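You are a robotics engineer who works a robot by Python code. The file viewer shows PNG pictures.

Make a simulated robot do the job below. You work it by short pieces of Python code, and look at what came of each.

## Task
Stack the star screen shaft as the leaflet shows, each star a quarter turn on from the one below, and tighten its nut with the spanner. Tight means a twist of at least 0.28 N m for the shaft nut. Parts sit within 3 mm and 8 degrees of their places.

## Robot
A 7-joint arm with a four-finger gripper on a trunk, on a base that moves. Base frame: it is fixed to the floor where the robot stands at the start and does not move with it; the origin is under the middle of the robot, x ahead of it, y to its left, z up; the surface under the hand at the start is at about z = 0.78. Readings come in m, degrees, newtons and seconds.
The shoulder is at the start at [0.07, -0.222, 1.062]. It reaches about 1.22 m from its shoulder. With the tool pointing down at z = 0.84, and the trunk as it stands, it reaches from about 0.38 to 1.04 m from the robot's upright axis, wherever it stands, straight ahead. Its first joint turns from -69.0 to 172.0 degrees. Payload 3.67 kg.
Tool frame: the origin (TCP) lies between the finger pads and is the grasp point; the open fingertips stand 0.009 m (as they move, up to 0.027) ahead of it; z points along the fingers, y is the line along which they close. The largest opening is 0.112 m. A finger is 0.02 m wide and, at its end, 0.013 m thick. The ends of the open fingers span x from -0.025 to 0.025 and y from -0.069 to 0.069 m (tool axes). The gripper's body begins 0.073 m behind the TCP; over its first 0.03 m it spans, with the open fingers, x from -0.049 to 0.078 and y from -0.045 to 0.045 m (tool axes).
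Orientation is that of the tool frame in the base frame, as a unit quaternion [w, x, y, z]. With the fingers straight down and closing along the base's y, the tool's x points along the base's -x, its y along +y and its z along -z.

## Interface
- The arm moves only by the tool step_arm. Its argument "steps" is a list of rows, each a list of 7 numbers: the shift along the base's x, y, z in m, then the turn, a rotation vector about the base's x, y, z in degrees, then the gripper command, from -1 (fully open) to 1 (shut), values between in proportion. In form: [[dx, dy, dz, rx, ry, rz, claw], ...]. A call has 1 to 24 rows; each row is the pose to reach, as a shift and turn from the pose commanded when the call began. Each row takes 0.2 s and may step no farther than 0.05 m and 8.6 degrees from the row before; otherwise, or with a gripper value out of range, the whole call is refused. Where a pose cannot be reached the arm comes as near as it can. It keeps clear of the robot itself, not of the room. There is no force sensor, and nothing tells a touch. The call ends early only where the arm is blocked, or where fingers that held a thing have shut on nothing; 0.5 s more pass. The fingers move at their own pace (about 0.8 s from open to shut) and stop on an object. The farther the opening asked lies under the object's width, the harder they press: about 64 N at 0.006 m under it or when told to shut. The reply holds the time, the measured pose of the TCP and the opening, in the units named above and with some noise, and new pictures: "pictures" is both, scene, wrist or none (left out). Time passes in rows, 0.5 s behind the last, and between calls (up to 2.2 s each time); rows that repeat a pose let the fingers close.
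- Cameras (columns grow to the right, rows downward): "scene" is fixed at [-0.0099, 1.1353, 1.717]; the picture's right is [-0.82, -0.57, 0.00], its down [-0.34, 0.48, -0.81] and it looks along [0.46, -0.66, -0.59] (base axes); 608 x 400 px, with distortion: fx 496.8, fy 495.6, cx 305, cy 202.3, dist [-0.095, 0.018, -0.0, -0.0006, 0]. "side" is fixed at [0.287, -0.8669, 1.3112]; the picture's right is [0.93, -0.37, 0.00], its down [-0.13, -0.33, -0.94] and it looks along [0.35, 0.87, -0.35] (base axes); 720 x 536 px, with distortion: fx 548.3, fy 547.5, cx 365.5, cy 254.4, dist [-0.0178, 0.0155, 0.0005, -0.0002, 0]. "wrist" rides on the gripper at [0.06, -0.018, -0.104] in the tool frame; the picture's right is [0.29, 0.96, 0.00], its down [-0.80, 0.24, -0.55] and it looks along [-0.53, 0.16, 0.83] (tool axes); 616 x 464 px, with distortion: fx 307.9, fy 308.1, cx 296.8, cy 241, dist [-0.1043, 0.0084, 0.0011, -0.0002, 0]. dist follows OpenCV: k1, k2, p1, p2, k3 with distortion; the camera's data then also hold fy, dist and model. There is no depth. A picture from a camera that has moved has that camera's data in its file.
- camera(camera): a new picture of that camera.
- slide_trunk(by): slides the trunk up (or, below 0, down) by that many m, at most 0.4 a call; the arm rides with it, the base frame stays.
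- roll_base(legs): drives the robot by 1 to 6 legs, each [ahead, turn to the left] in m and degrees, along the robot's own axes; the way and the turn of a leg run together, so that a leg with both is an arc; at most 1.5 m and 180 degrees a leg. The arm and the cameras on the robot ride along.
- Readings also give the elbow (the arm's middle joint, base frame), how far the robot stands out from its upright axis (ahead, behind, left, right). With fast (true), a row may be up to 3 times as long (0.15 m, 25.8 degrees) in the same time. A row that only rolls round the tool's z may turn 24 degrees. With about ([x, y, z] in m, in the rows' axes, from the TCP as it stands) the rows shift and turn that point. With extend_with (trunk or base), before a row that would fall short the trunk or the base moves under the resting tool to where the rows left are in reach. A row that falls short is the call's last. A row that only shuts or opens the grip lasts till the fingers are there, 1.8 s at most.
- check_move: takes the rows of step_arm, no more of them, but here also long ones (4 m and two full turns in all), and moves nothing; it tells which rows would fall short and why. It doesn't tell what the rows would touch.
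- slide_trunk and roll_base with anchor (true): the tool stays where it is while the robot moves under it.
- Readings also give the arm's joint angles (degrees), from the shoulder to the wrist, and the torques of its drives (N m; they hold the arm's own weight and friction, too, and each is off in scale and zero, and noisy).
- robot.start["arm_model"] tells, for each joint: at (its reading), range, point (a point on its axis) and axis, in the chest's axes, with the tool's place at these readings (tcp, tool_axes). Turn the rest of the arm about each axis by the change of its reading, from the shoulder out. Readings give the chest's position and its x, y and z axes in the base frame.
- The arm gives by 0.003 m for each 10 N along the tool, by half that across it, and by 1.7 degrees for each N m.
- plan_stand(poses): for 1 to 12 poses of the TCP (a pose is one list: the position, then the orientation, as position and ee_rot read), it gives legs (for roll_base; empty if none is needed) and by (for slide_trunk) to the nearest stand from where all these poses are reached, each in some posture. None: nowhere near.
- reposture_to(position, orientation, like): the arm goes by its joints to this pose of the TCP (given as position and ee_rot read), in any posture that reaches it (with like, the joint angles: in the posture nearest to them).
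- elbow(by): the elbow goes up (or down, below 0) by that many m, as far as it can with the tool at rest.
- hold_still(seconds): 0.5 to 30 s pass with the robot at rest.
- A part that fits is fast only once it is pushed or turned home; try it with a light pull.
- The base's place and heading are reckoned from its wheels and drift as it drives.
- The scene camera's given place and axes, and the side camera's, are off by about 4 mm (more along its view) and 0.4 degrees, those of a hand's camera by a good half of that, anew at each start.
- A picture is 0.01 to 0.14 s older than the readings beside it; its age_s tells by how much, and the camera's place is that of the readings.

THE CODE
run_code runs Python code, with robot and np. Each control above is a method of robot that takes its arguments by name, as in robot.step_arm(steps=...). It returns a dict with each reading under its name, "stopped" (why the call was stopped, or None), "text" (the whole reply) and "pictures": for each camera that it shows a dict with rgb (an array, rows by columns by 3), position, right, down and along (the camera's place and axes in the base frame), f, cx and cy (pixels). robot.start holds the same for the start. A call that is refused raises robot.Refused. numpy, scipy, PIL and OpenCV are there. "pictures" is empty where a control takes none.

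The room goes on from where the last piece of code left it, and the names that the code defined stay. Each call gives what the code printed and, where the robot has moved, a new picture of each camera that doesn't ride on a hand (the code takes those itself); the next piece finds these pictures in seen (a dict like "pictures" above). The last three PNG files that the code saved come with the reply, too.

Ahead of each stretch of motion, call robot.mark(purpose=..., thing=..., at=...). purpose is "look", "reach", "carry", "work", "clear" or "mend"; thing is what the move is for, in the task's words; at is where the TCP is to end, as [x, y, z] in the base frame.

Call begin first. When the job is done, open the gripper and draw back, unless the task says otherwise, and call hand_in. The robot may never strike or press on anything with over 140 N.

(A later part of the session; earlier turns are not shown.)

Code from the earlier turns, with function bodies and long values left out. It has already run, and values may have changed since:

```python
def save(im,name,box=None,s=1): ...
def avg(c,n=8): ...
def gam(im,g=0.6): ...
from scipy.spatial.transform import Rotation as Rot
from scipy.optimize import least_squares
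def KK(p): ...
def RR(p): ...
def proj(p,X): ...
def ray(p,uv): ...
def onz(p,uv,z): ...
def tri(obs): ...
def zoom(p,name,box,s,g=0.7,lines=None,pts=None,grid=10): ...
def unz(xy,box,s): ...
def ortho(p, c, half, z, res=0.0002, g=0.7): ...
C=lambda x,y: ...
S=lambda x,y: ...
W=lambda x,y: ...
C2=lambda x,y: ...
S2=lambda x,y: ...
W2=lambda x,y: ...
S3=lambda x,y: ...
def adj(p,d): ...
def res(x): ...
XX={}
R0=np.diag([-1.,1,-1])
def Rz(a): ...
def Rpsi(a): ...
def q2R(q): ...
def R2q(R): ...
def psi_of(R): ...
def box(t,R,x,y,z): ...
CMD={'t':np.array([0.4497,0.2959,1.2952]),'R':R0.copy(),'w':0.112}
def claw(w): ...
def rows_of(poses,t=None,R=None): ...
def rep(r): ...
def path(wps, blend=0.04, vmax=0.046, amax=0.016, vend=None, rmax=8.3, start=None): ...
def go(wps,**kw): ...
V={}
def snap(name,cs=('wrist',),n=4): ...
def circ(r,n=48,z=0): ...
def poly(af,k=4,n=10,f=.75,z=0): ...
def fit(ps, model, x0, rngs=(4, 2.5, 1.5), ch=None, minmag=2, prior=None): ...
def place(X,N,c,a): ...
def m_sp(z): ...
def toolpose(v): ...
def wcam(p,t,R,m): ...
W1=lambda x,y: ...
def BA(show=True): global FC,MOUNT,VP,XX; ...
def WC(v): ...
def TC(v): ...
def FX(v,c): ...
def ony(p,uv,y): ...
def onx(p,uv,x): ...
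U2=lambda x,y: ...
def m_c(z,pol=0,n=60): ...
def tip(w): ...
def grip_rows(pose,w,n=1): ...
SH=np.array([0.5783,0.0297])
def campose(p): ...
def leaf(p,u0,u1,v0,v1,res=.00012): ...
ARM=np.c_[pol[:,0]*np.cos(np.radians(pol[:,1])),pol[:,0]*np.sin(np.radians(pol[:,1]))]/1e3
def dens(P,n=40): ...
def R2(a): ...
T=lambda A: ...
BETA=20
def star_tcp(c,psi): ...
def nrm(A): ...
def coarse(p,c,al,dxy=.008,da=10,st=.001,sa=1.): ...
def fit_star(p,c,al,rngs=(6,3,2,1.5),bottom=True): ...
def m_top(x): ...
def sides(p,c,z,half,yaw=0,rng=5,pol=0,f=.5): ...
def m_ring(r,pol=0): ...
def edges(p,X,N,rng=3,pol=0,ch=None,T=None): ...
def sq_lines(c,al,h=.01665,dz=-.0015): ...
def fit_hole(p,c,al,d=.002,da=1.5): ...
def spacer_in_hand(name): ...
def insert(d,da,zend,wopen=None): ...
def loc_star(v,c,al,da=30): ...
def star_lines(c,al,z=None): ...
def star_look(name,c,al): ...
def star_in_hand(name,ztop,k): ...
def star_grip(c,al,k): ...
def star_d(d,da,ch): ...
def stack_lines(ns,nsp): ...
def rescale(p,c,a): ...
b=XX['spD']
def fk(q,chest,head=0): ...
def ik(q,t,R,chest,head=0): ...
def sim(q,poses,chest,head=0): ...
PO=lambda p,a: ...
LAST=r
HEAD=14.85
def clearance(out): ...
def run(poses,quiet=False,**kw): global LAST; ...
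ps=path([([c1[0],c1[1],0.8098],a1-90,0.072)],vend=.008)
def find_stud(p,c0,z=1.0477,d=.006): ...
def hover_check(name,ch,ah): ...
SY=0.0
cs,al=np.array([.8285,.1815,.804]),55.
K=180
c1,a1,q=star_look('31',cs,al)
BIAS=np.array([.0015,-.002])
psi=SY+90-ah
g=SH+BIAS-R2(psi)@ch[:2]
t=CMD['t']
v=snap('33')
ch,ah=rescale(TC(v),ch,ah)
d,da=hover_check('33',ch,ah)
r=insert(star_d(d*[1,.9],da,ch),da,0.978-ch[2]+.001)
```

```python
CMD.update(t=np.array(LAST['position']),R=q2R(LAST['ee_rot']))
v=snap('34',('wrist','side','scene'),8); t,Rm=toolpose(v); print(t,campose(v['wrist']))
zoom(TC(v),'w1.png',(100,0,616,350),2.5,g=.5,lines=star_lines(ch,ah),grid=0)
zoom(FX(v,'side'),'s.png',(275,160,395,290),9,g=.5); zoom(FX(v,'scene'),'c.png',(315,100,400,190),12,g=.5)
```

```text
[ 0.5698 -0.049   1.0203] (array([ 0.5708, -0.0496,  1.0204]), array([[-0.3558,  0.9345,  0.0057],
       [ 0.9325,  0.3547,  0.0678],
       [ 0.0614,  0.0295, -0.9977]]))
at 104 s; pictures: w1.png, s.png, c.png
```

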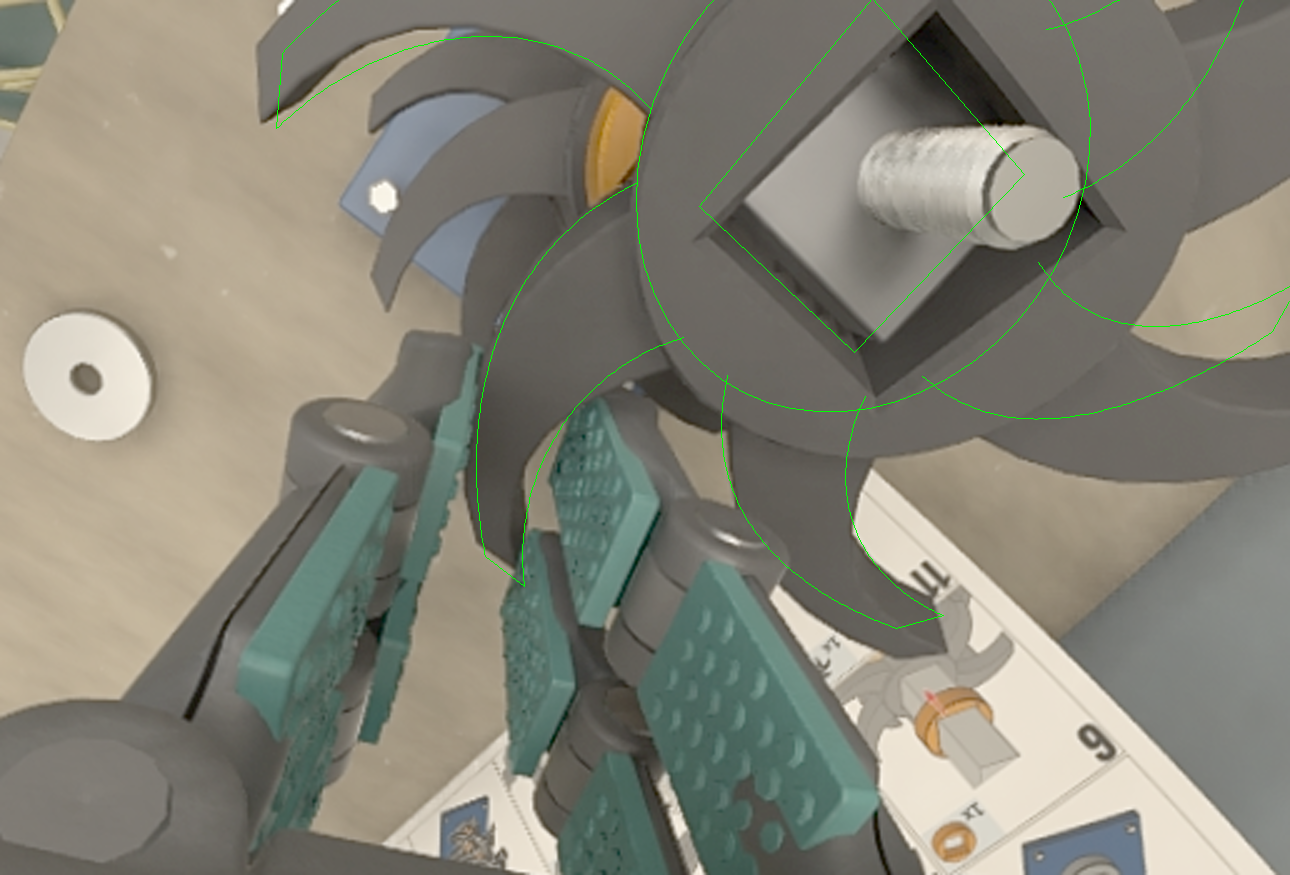

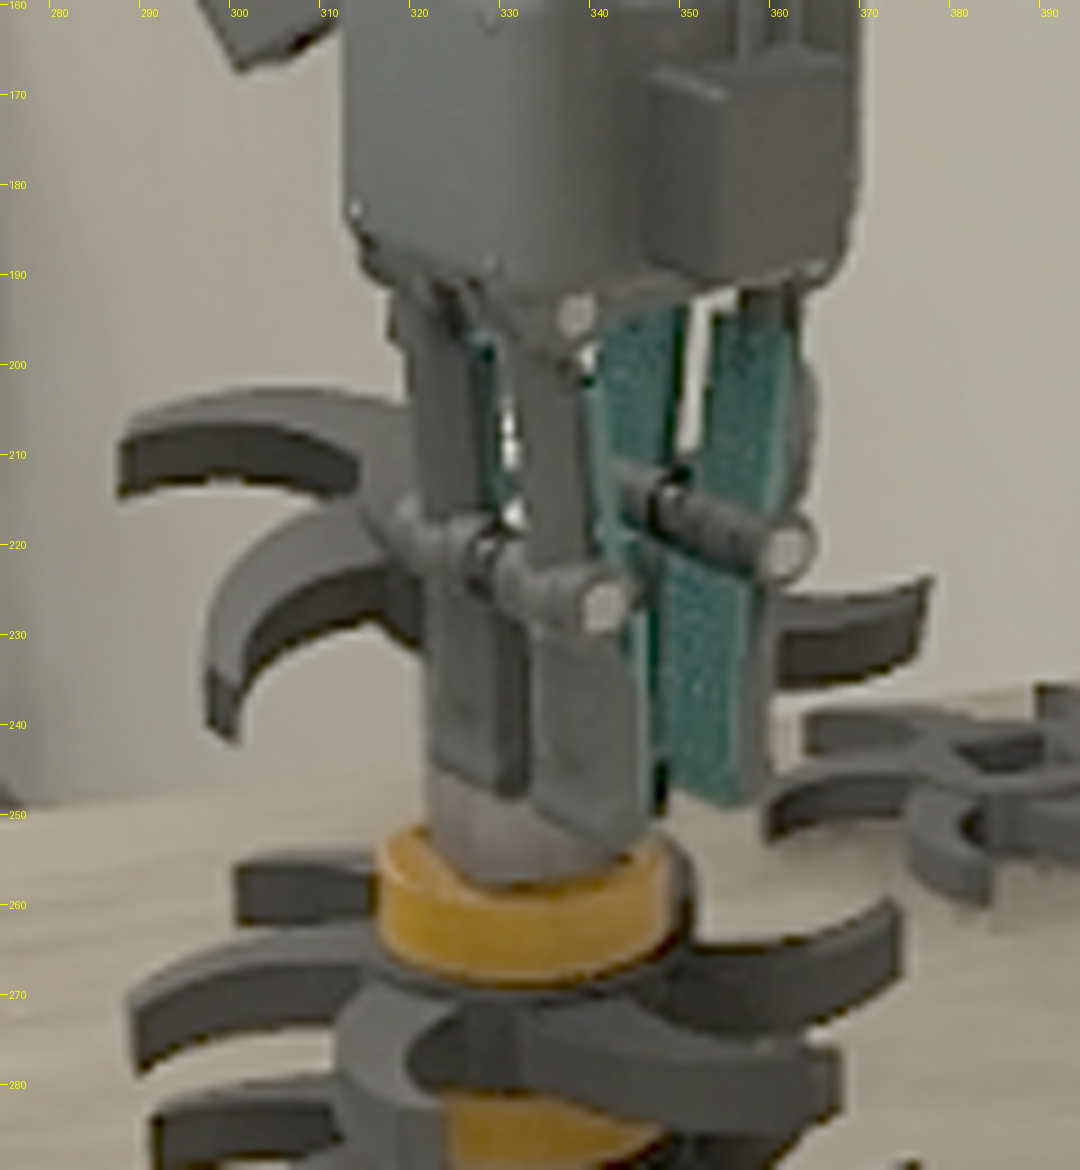

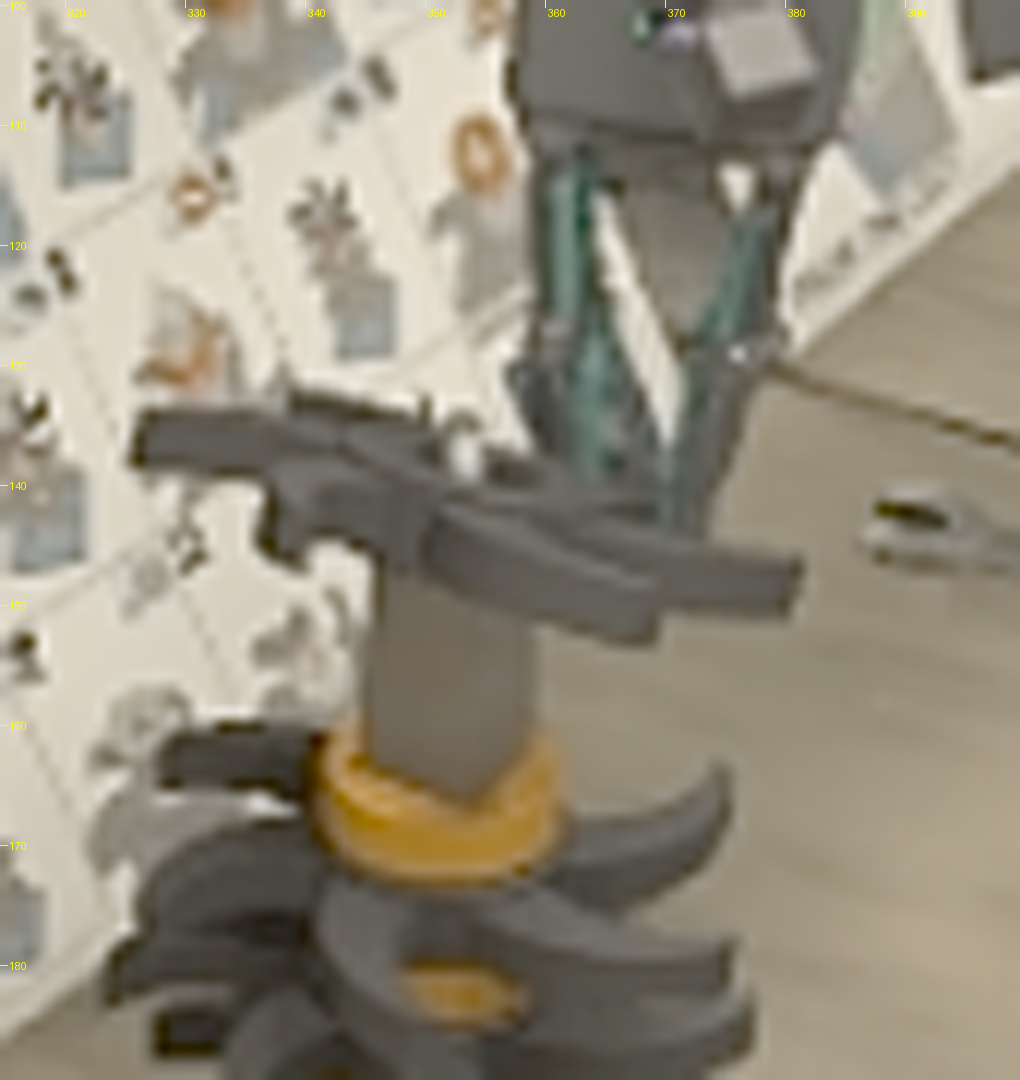

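```python
def pose6(p,c,Rm,rngs=(4,2.5,1.5),bottom=False):
    # hole edges (inner top, outer chamfer) of a part with top centre c and axes Rm
    A,N=poly(.03335,n=16,f=.85,z=-.0015)
    x=np.r_[c,0,0,0]
    for rng in rngs:
        f=lambda x,A:A@(Rot.from_rotvec(x[3:]).as_matrix()@Rm).T
        u,n,m=edges(p,f(x,A)+x[:3],f(x,N),rng,0,'mag',T=f(x,np.cross([0,0,1.],N)))
        s=least_squares(lambda x:((proj(p,f(x,A)+x[:3])-u)*n).sum(1)[m>1],x,loss='cauchy',f_scale=.3,x_scale='jac'); x=s.x
    return x[:3],Rot.from_rotvec(x[3:]).as_matrix()@Rm,(len(s.fun),np.median(np.abs(s.fun)))
def lines6(c,Rm): return [L@Rm.T+c for L in star_lines(np.zeros(3),0)]
p=WC(v); Z=lambda x,y:unz((x,y),(100,0),2.5)
uv=np.array([Z(712,234),Z(937,9),Z(1104,225),Z(874,391),Z(522,571),Z(946,652),Z(264,122)])
Rs0=Rm@R0.T@Rz(ah); c0=t+Rm@R0.T@ch
cor=np.array([[1,1,0],[1,-1,0],[-1,-1,0],[-1,1,0]])*.01668+[0,0,-.0015]; tips=np.array([np.r_[R2(60*k)@ARM[5],-.004] for k in range(6)])
ref=np.array([Z(700,205),Z(872,0),Z(1023,175),Z(853,352),Z(523,585),Z(940,615),Z(277,127)]); M=np.r_[cor,tips]
M=M[[np.linalg.norm(proj(p,M@Rs0.T+c0)-q,axis=1).argmin() for q in ref]]
s=least_squares(lambda x:((proj(p,M@(Rot.from_rotvec(x[3:]).as_matrix()@Rs0).T+x[:3])-uv)*np.array([1,1,1,1,.3,.3,.3])[:,None]).ravel(),np.r_[c0,0,0,0])
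c6=s.x[:3]; R6=Rot.from_rotvec(s.x[3:]).as_matrix()@Rs0; print(c6,np.degrees(Rot.from_matrix(R6@Rz(-90)).as_rotvec()),s.fun.round(1))
c7,R7,q=pose6(p,c6,R6,(2,1.5)); print(c7,np.degrees(Rot.from_matrix(R7@Rz(-90)).as_rotvec()),q)
xs,q=find_stud(p,SH); print(xs,q)
print('bottom inner corners',(cor+[0,0,-.021])@R6.T+c6-[xs[0],xs[1],1.0195])
zoom(p,'w1.png',(100,0,616,350),2.5,g=.5,lines=lines6(c6,R6)+sq_lines([xs[0],xs[1],1.0195],SY,.0159,0),grid=0)
off=np.r_[SH-xs[:2],0]
a1=zoom(FX(v,'side'),None,(275,170,395,270),6,g=.5,lines=lines6(c6+off,R6)); a2=zoom(FX(v,'scene'),None,(315,110,400,170),10,g=.5,lines=lines6(c6+off,R6)); save(np.hstack([a1,a2]),'s.png')
v3=V['33']; t3,R3=toolpose(v3)
zoom(FX(v3,'side'),'s2.png',(275,160,395,250),9,g=.5,lines=lines6(t3+R3@R0.T@ch+off,R3@R0.T@Rz(ah)))
```

```text
[0.5792 0.0213 1.032 ] [19.499  -0.7271  0.0884] [-0.5 -0.3  0.5 -0.3 -0.7 -0.3  0.5  1.3 -0.1 -0.6  0.3 -0.9  0.6  0.3]
[0.5789 0.0207 1.0329] [20.1642 -1.2493  0.3608] (60, np.float64(0.0747013507125433))
[0.5792 0.0285 0.0051] (62, 0.13)
bottom inner corners [[-0.0164  0.0161 -0.0033]
 [ 0.0169  0.0161 -0.0029]
 [ 0.0171 -0.0154 -0.0141]
 [-0.0163 -0.0153 -0.0145]]
at 104 s; pictures: w1.png, s.png, s2.png
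```

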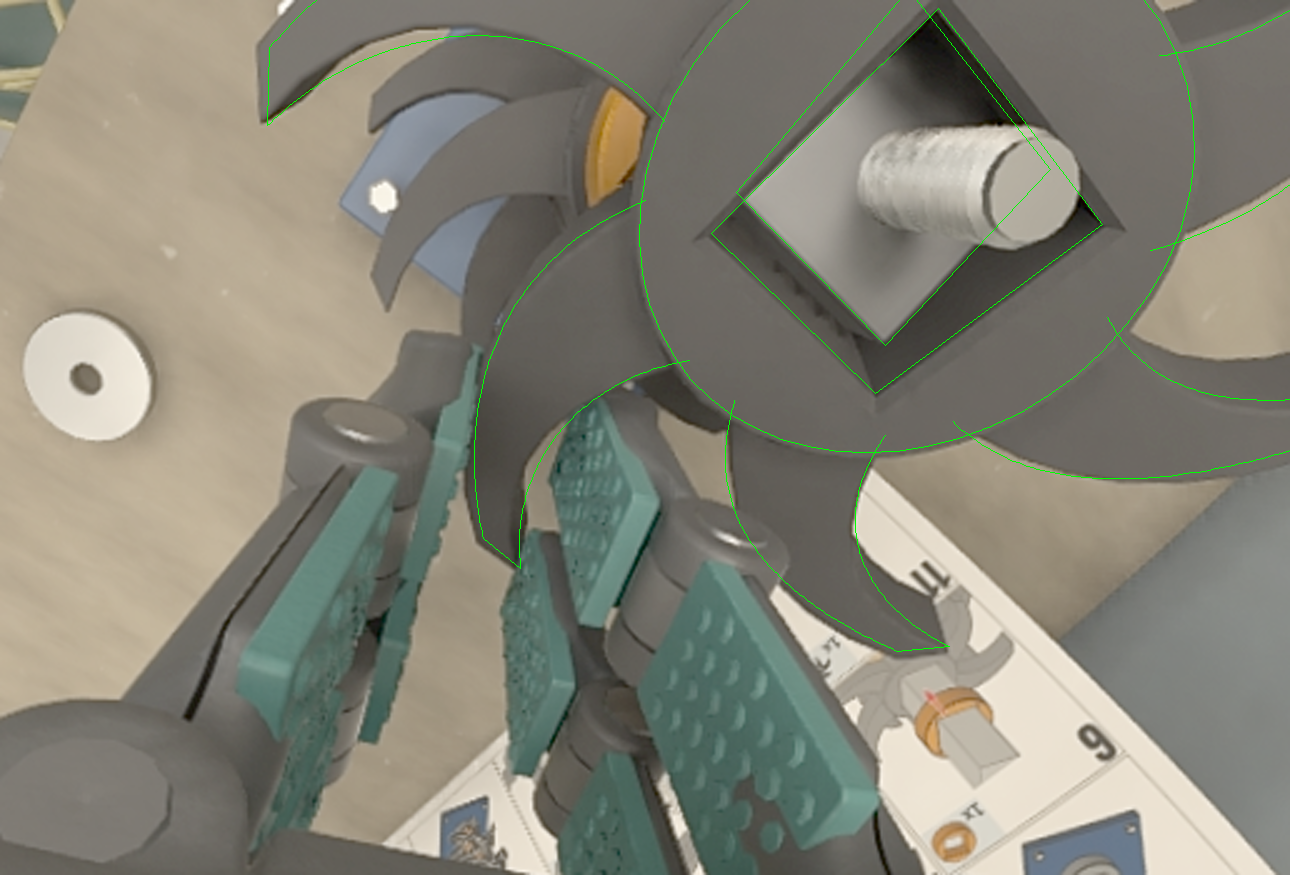

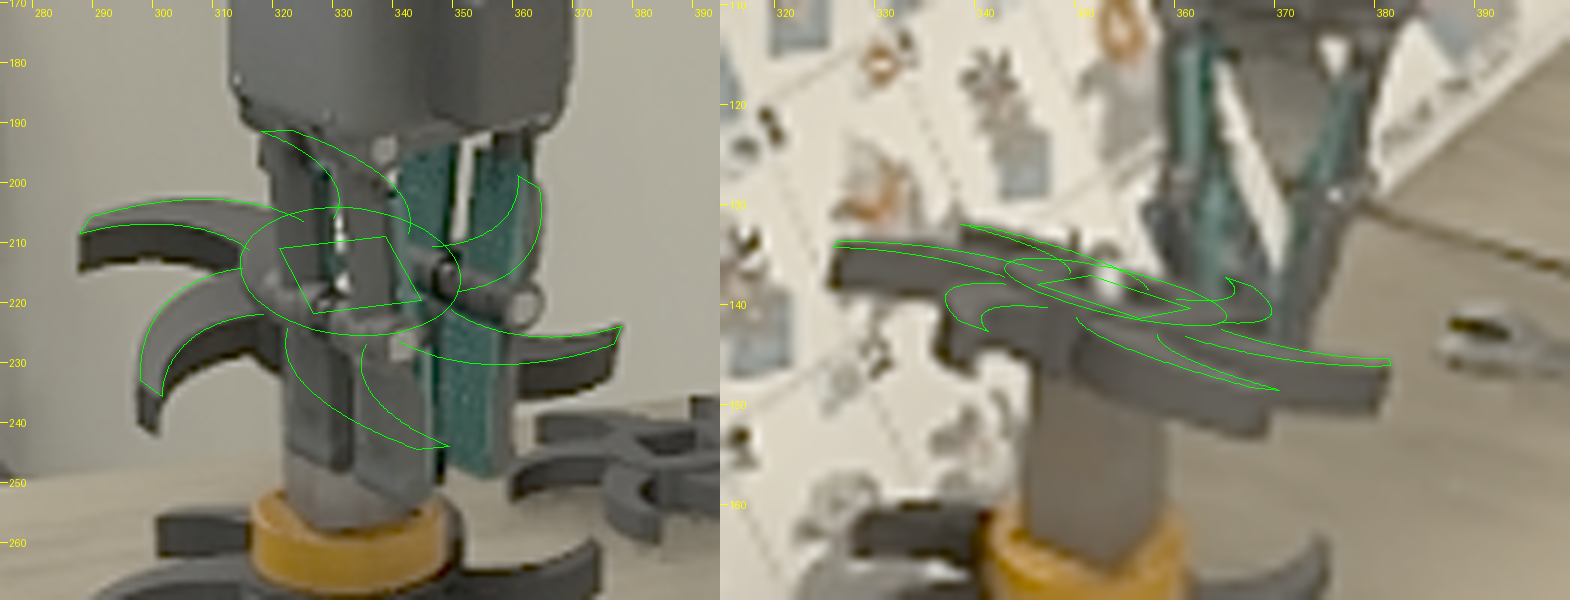

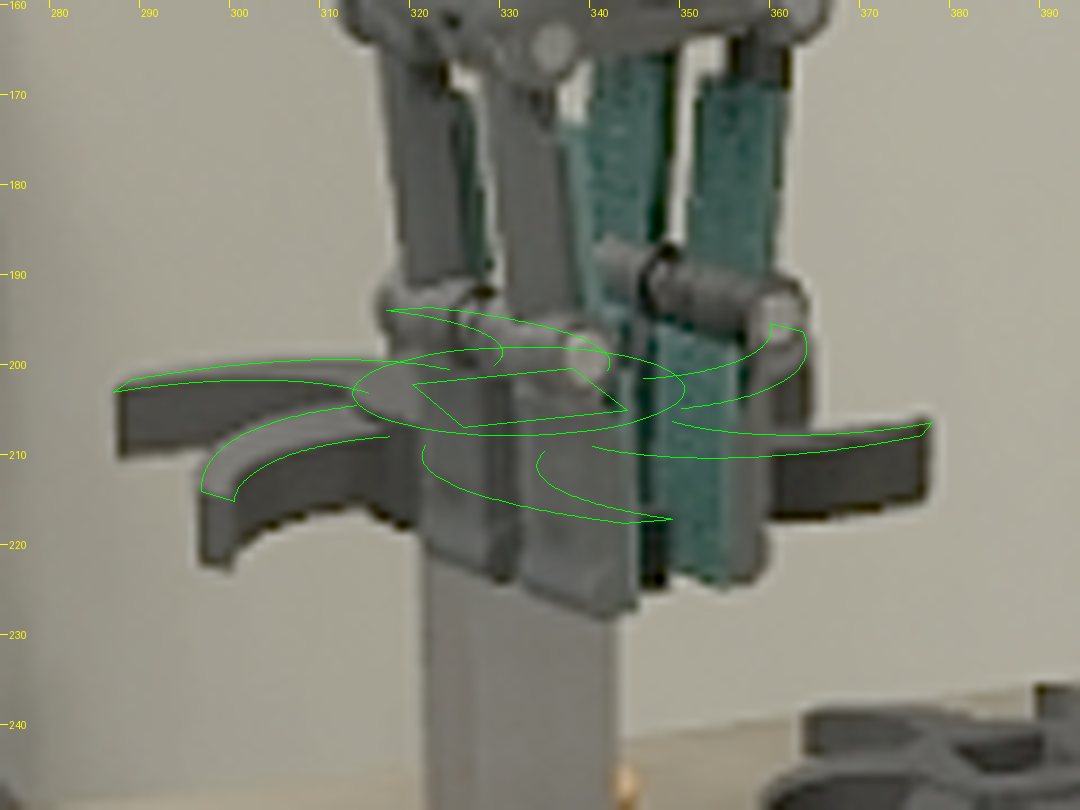

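```python
Pv=np.array([xs[0],xs[1]+.0161,1.0165]); rv=Rot.from_matrix(Rz(90+SY)@R6.T).as_rotvec(); Rf=Rot.from_rotvec(rv).as_matrix()
sh=np.array([xs[0],xs[1],1.040])-(Pv+Rf@(c6-Pv)); print(np.degrees(rv),sh)
cH=Rm.T@(c6-t); RH=Rm.T@R6
ps=[]
for s in (.08,.25,.48,.72,.91,1):
    Rs=Rot.from_rotvec(rv*s).as_matrix(); ps.append((Pv+Rs@(t-Pv)+s*sh+(CMD['t']-t),Rs@CMD['R'],0.))
robot.mark(purpose='mend',thing='fourth star',at=list(ps[-1][0]))
run(ps)
v=snap('35',('wrist','side','scene'),6); t,Rm=toolpose(v); p=WC(v)
c6=t+Rm@cH; R6=Rm@RH; print(c6,np.degrees(Rot.from_matrix(R6@Rz(-90)).as_rotvec()))
c7,R7,q=pose6(p,c6,R6,(4,2,1.5)); print(c7,np.degrees(Rot.from_matrix(R7@Rz(-90)).as_rotvec()),q)
xs,q=find_stud(p,SH); print(xs,q)
zoom(p,'w1.png',(100,0,616,350),2.5,g=.5,lines=lines6(c6,R6)+sq_lines([xs[0],xs[1],1.0195],SY,.0159,0),grid=0)
off=np.r_[SH-xs[:2],0]
a1=zoom(FX(v,'side'),None,(275,170,395,270),6,g=.5,lines=lines6(c6+off,R6)); a2=zoom(FX(v,'scene'),None,(315,110,400,170),10,g=.5,lines=lines6(c6+off,R6)); save(np.hstack([a1,a2]),'s.png')
```

```text
[-19.499    0.7271  -0.0884] [-0.0003  0.0006  0.0011]
t=105.8 pos [0.5723, -0.0387, 1.0535] err mm [3.4 2.6 0.9] psi -69.21 rerr [ 0.12  0.48 -0.09] w 0.0183 stop None
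   q [121.8, 44.2, 59.4, 128.4, 104.8, 86.5, -20.3] tau [52.0, -4.01, 17.92, -4.35, -0.52, 0.13, 0.32] chest [0.0006, 0.0002, 1.2226] elbow [0.5422, -0.435, 1.417]
[0.5812 0.0307 1.0409] [ 0.0791  0.3282 -0.1217]
[0.581  0.0304 1.0417] [ 0.3557 -0.4094 -0.0121] (64, np.float64(0.07999373065943502))
[0.5789 0.0285 0.005 ] (62, 0.1)
at 106 s; pictures: scene, side, w1.png, s.png
```

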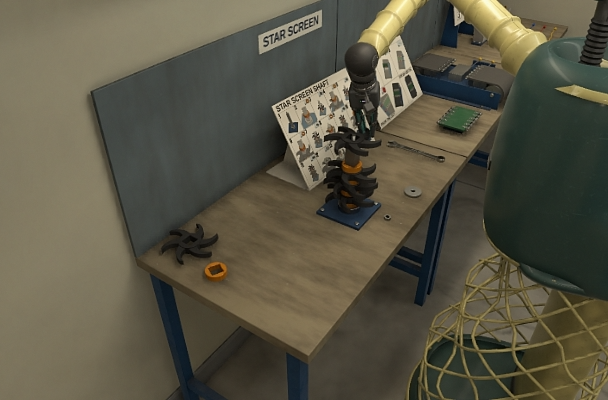

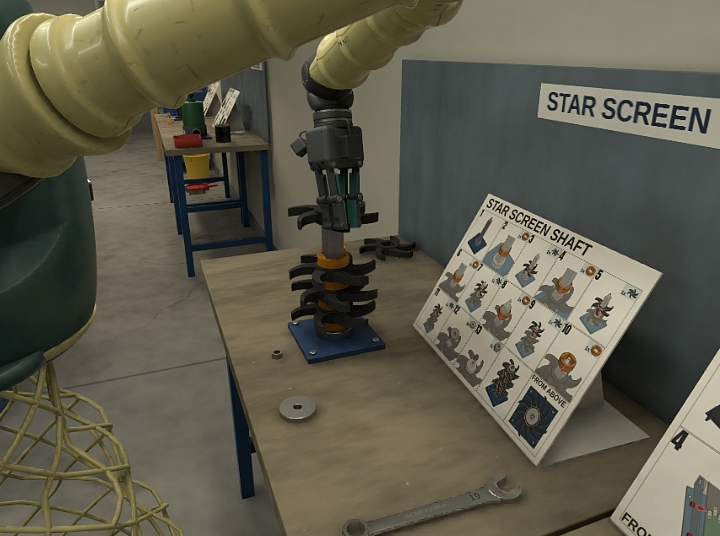

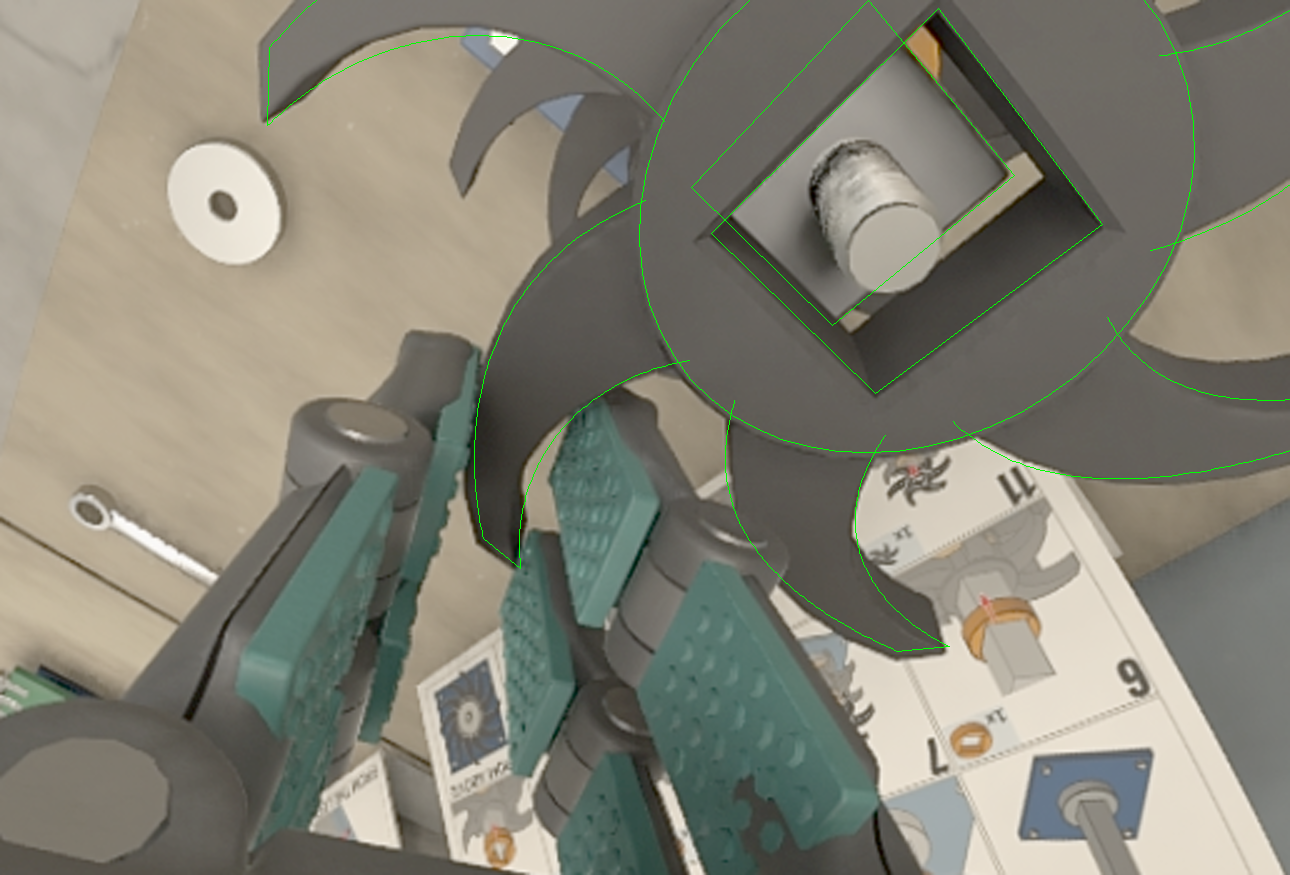

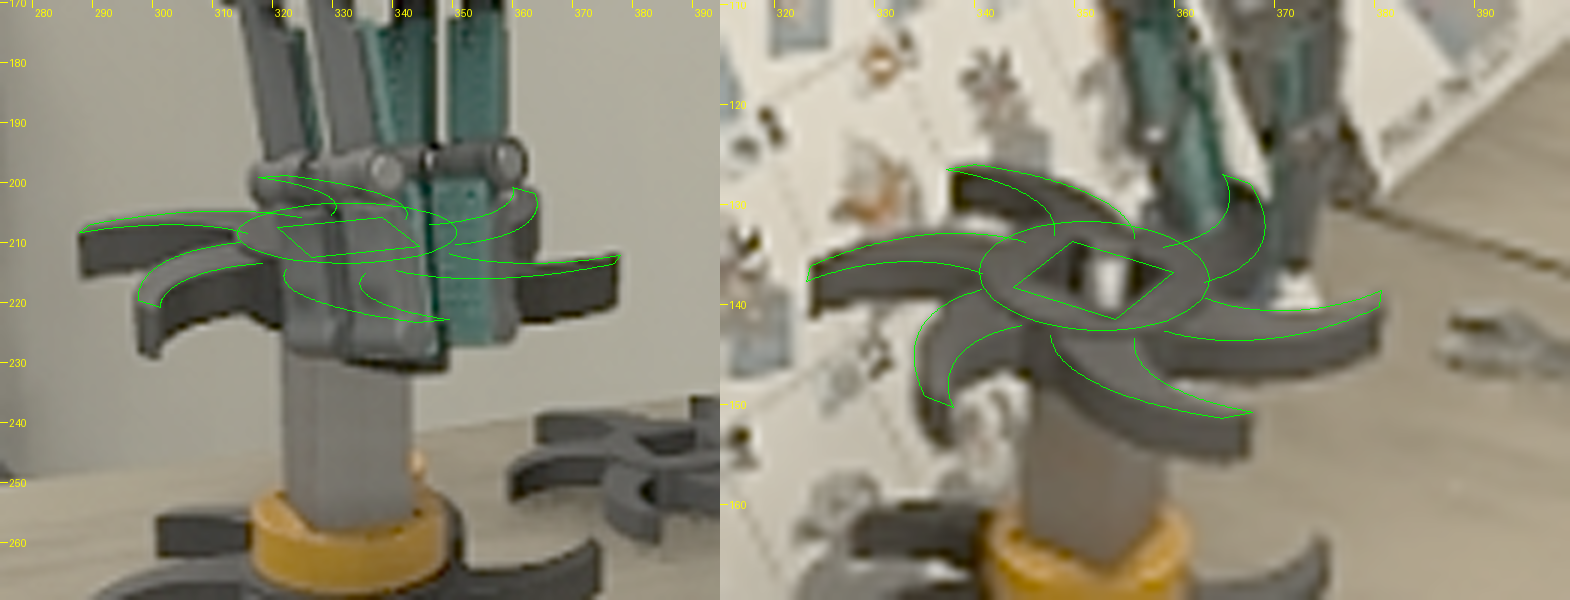

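```python
cH=Rm.T@((c6+c7)/2-t)
CMD['t']=t.copy()
def look6(name):
    v=snap(name); t,Rm=toolpose(v); p=WC(v)
    c7,R7,q=pose6(p,t+Rm@cH,Rm@RH,(3,2,1.5)); xs,q2=find_stud(p,SH)
    print('star',t+Rm@cH,c7,np.degrees(Rot.from_matrix(R7@Rz(-90)).as_rotvec()),'stud',xs,q2)
    zoom(p,'w1.png',(300,0,616,220),4,g=.5,lines=lines6(t+Rm@cH,Rm@RH)+sq_lines([xs[0],xs[1],1.0185],SY,.0159,0),grid=0)
    return xs[:2]-(t+Rm@cH)[:2]
run([(CMD['t']+[-.0021,-.0019,.0005],CMD['R'],0.)])
d=look6('36'); print(d)
```

```text
t=106.4 pos [0.5713, -0.0411, 1.054] err mm [1.8 0.3 0.1] psi -69.62 rerr [ 0.4   0.23 -0.47] w 0.0183 stop None
   q [122.0, 44.5, 59.4, 128.8, 104.6, 86.3, -19.8] tau [52.64, -4.31, 17.83, -3.88, 0.11, 0.83, 0.1] chest [0.0005, -0.0002, 1.2225] elbow [0.5416, -0.4351, 1.4154]
star [0.5807 0.0291 1.0421] [0.5807 0.029  1.0425] [ 0.4931 -0.6429 -0.195 ] stud [0.579  0.0277 0.005 ] (61, 0.12)
[-0.0018 -0.0014]
at 106 s; pictures: scene, side, w1.png
```

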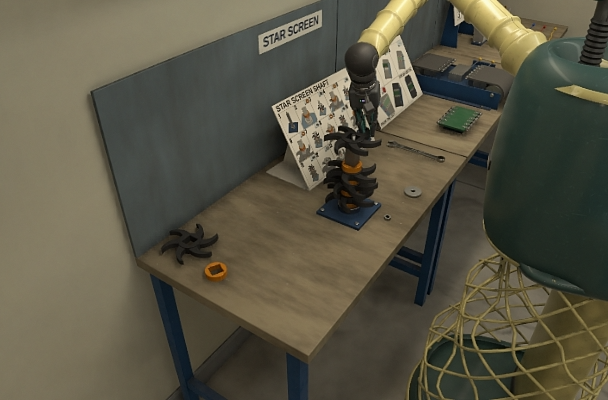

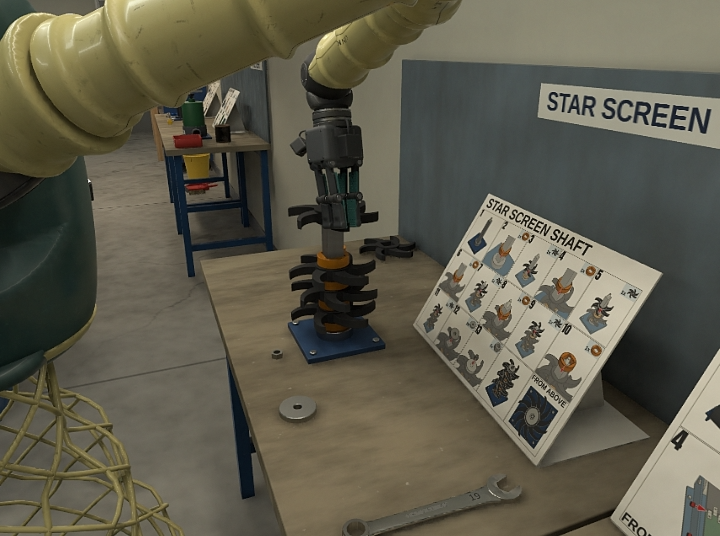

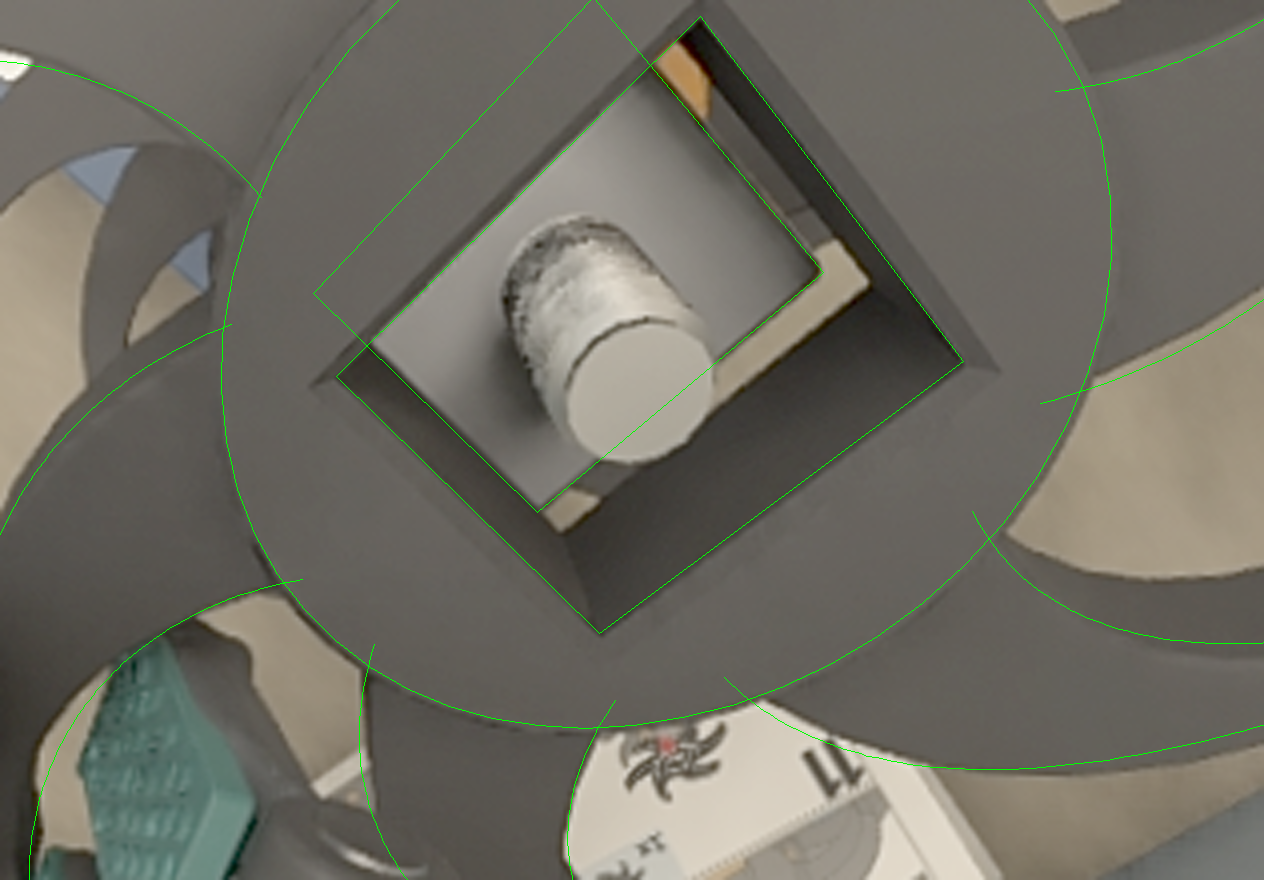

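```python
run([(CMD['t']+[-.0005,-.0003,.004],CMD['R'],0.)])
d=look6('37'); print(d)
```

```text
t=106.8 pos [0.5707, -0.0412, 1.0581] err mm [1.7 0.5 0.2] psi -69.62 rerr [ 0.24  0.21 -0.47] w 0.0183 stop None
   q [121.7, 44.7, 60.1, 128.9, 104.7, 87.0, -19.7] tau [51.75, -4.79, 17.63, -3.51, -0.1, 0.75, 0.09] chest [0.0008, 0.0002, 1.223] elbow [0.5477, -0.4399, 1.4153]
star [0.5794 0.0287 1.0456] [0.5794 0.0285 1.046 ] [ 0.4285 -0.6814 -0.2157] stud [0.5794 0.0279 0.0051] (61, 0.12)
[ 0.     -0.0007]
at 107 s; pictures: scene, side, w1.png
```

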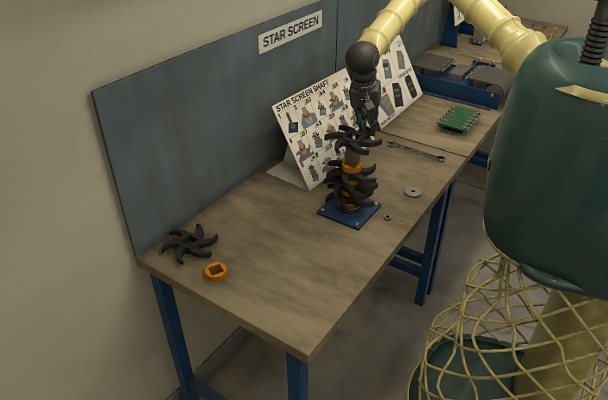

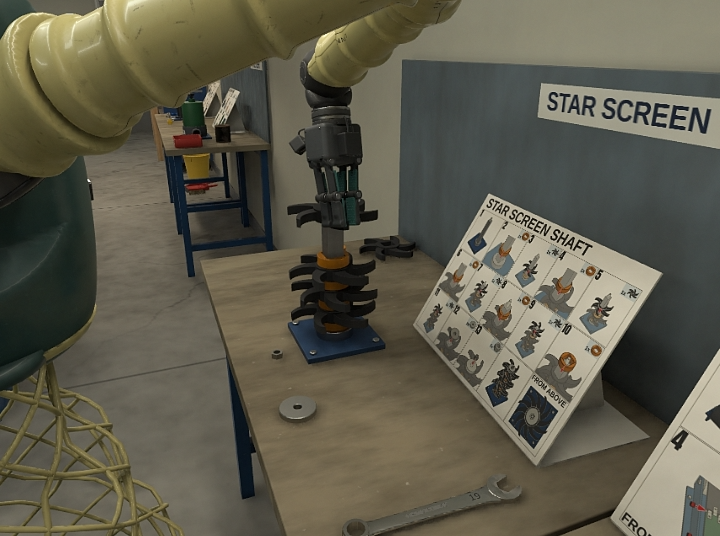

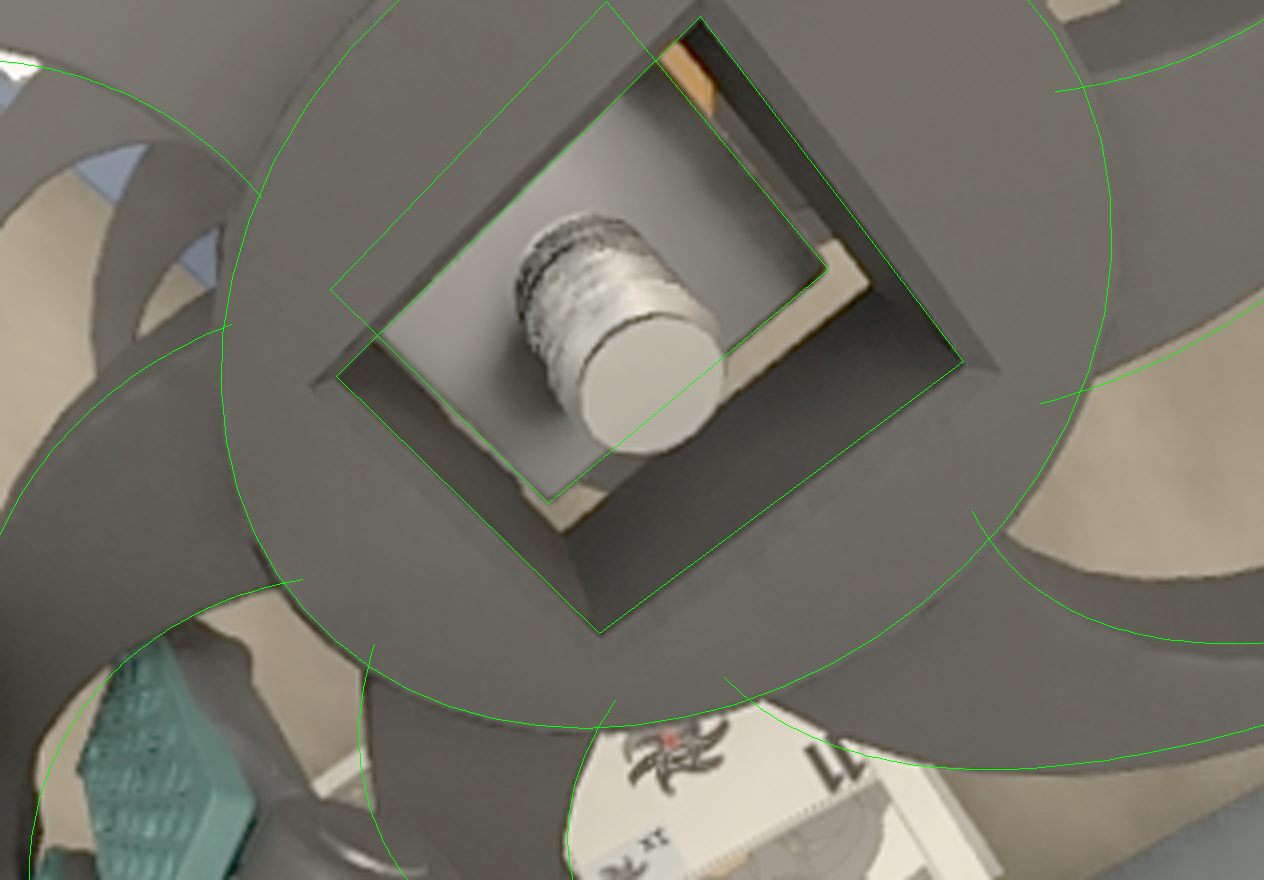

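```python
t=CMD['t']; run([(t+[-.0002,-.0006,-z],CMD['R'],0.) for z in(.002,.005,.008,.012)])
d=look6('38'); print(d)
```

```text
t=108.0 pos [0.5699, -0.0415, 1.0478] err mm [1.1 0.8 1.9] psi -69.53 rerr [ 0.3   0.31 -0.39] w 0.0183 stop None
   q [121.0, 44.6, 59.5, 129.1, 103.7, 86.2, -19.4] tau [51.55, -3.69, 16.61, -2.37, -0.02, 0.62, 0.25] chest [0.0012, 0.0003, 1.2229] elbow [0.5469, -0.4381, 1.4083]
star [0.5792 0.0278 1.0346] [0.5792 0.0277 1.0349] [ 0.4307 -0.6845 -0.2341] stud [0.5788 0.0278 0.005 ] (62, 0.09)
[-0.0004 -0.    ]
at 108 s; pictures: scene, side, w1.png
```

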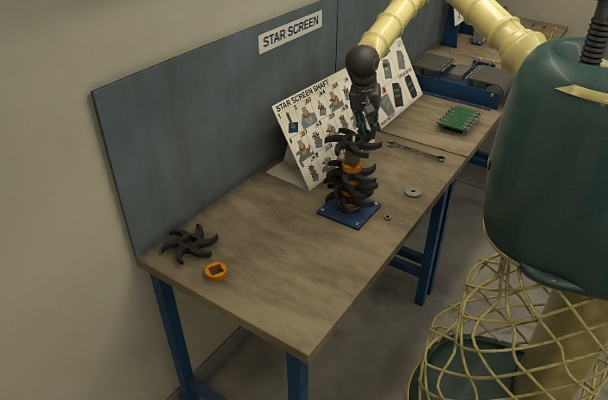

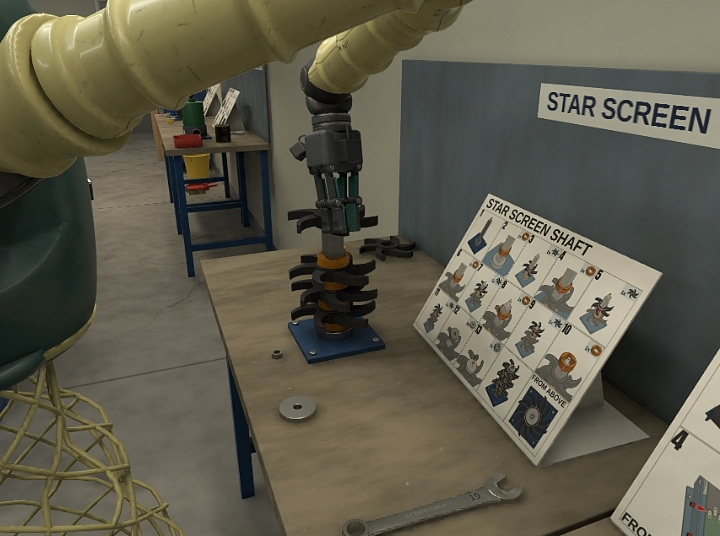

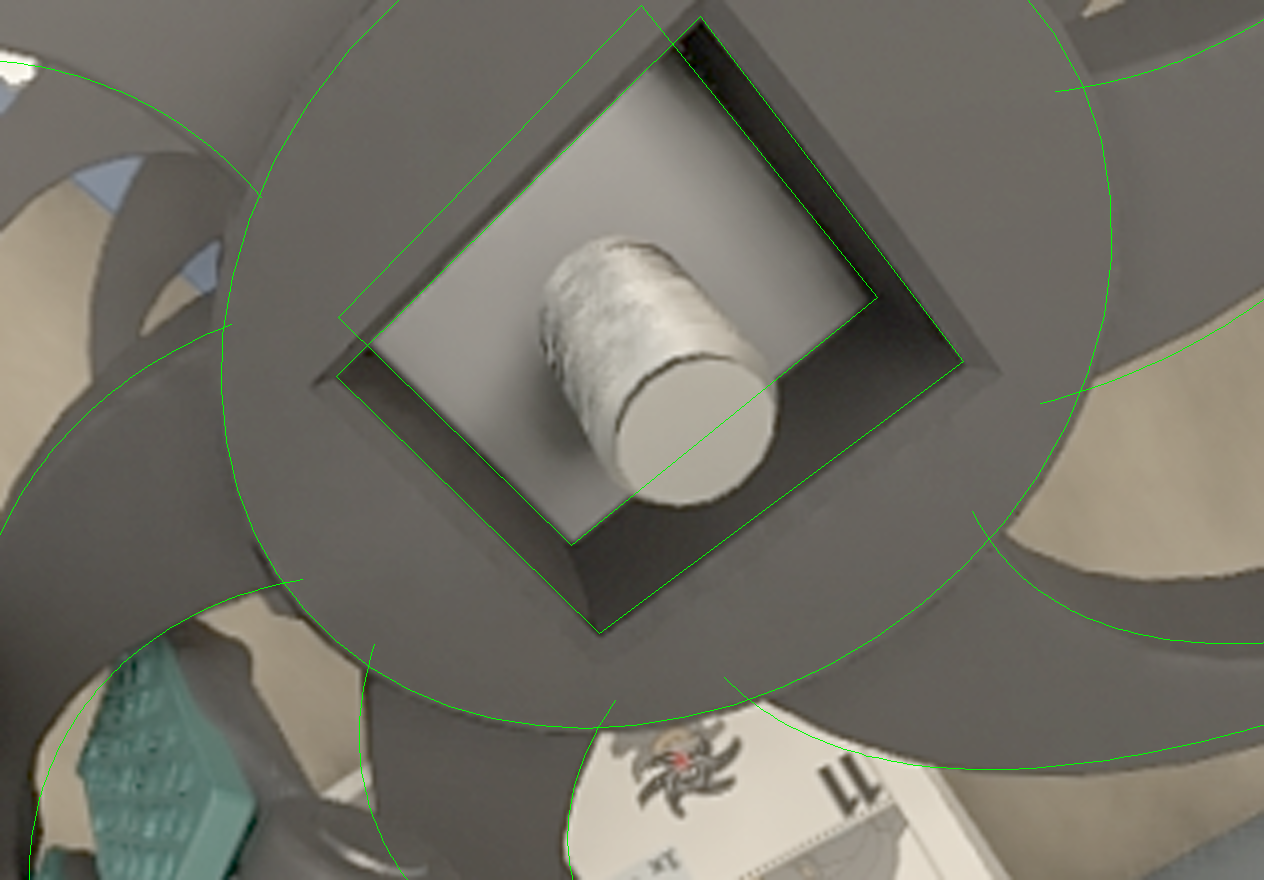

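```python
t=CMD['t']; robot.mark(purpose='carry',thing='fourth star',at=list(t+[0,0,-.055]))
r=go([(t+[-.0002,0,-.055],None,None)],vmax=.014,amax=.006,vend=.005)
v=snap('39'); tt,Rm=toolpose(v); print(tt+Rm@cH)
zoom(WC(v),'w1.png',(150,0,616,300),2,g=.5,lines=lines6(tt+Rm@cH,Rm@RH),grid=0)
assert abs(r['position'][2]-CMD['t'][2])<.004
b=XX['spE']+[.002,-.003,0]; t=CMD['t']
robot.mark(purpose='clear',thing='fourth star',at=[t[0],t[1],1.09])
run([(t,CMD['R'],0.027)])
robot.mark(purpose='reach',thing='fifth spacer',at=[b[0],b[1],0.809])
ps=path([([t[0],t[1],t[2]+.035],None,0.027),([t[0],t[1],1.105],Rot.from_rotvec([.12,0,0]).as_matrix()@CMD['R'],0.03),([0.62,0.11,1.10],-88,0.05),([b[0],b[1],0.93],-116,0.076),([b[0],b[1],0.85],None,0.074)],blend=[.01,.025,.06,.04],vend=.012)
print(len(ps),clearance(sim(LAST['joint angles'],ps,LAST['chest position'],HEAD)))
run(ps)
v=snap('40',('wrist','side')); p=WC(v); c1,a1,q=fit_hole(p,b,-26,d=.006,da=3); tt,Rm=toolpose(v); print(c1,a1,q,tt-CMD['t'])
zoom(p,'w.png',(210,80,390,260),4,lines=sq_lines(c1,a1),grid=0)
zoom(FX(v,'side'),'s.png',(270,190,400,350),6,g=.5,lines=stack_lines(4,1))
```

```text
7 rows
t=109.5 pos [0.5694, -0.0417, 0.9901] err mm [ 0.8  0.6 -0.8] psi -69.37 rerr [ 0.3   0.33 -0.23] w 0.0183 stop None
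   q [117.1, 43.5, 56.4, 129.2, 98.4, 82.3, -17.5] tau [53.9, -4.06, 18.02, -1.03, 0.0, 0.83, 0.14] chest [0.0011, 0.0006, 1.2229] elbow [0.5631, -0.4294, 1.3873]
[0.5786 0.0278 0.9787]
t=110.1 pos [0.569, -0.0416, 0.9899] err mm [ 0.4  0.7 -1. ] psi -69.53 rerr [ 0.3   0.31 -0.39] w 0.0273 stop None
   q [117.1, 43.4, 56.4, 129.2, 98.4, 82.3, -17.4] tau [53.6, -2.99, 16.84, -2.17, 0.08, 0.62, 0.04] chest [0.0009, 0.0003, 1.2229] elbow [0.5618, -0.4286, 1.3879]
20 0.12268157316398766
t=115.3 pos [0.7304, 0.475, 0.8488] err mm [-0.2  1.9 -1.2] psi -116.24 rerr [ 0.35  0.09 -0.24] w 0.0752 stop None
   q [93.1, -8.9, 62.5, 56.6, 109.1, 68.4, 12.1] tau [75.75, 4.2, 15.68, -3.96, -0.01, 0.28, 0.04] chest [0.0008, -0.0, 1.223] elbow [0.5889, 0.0417, 1.2355]
[0.731  0.473  0.7984] -26.638841831410897 (0.03315, (68, 0.09)) [-0.0001  0.0008 -0.0007]
at 115 s; pictures: scene, side, w1.png, w.png, s.png
```

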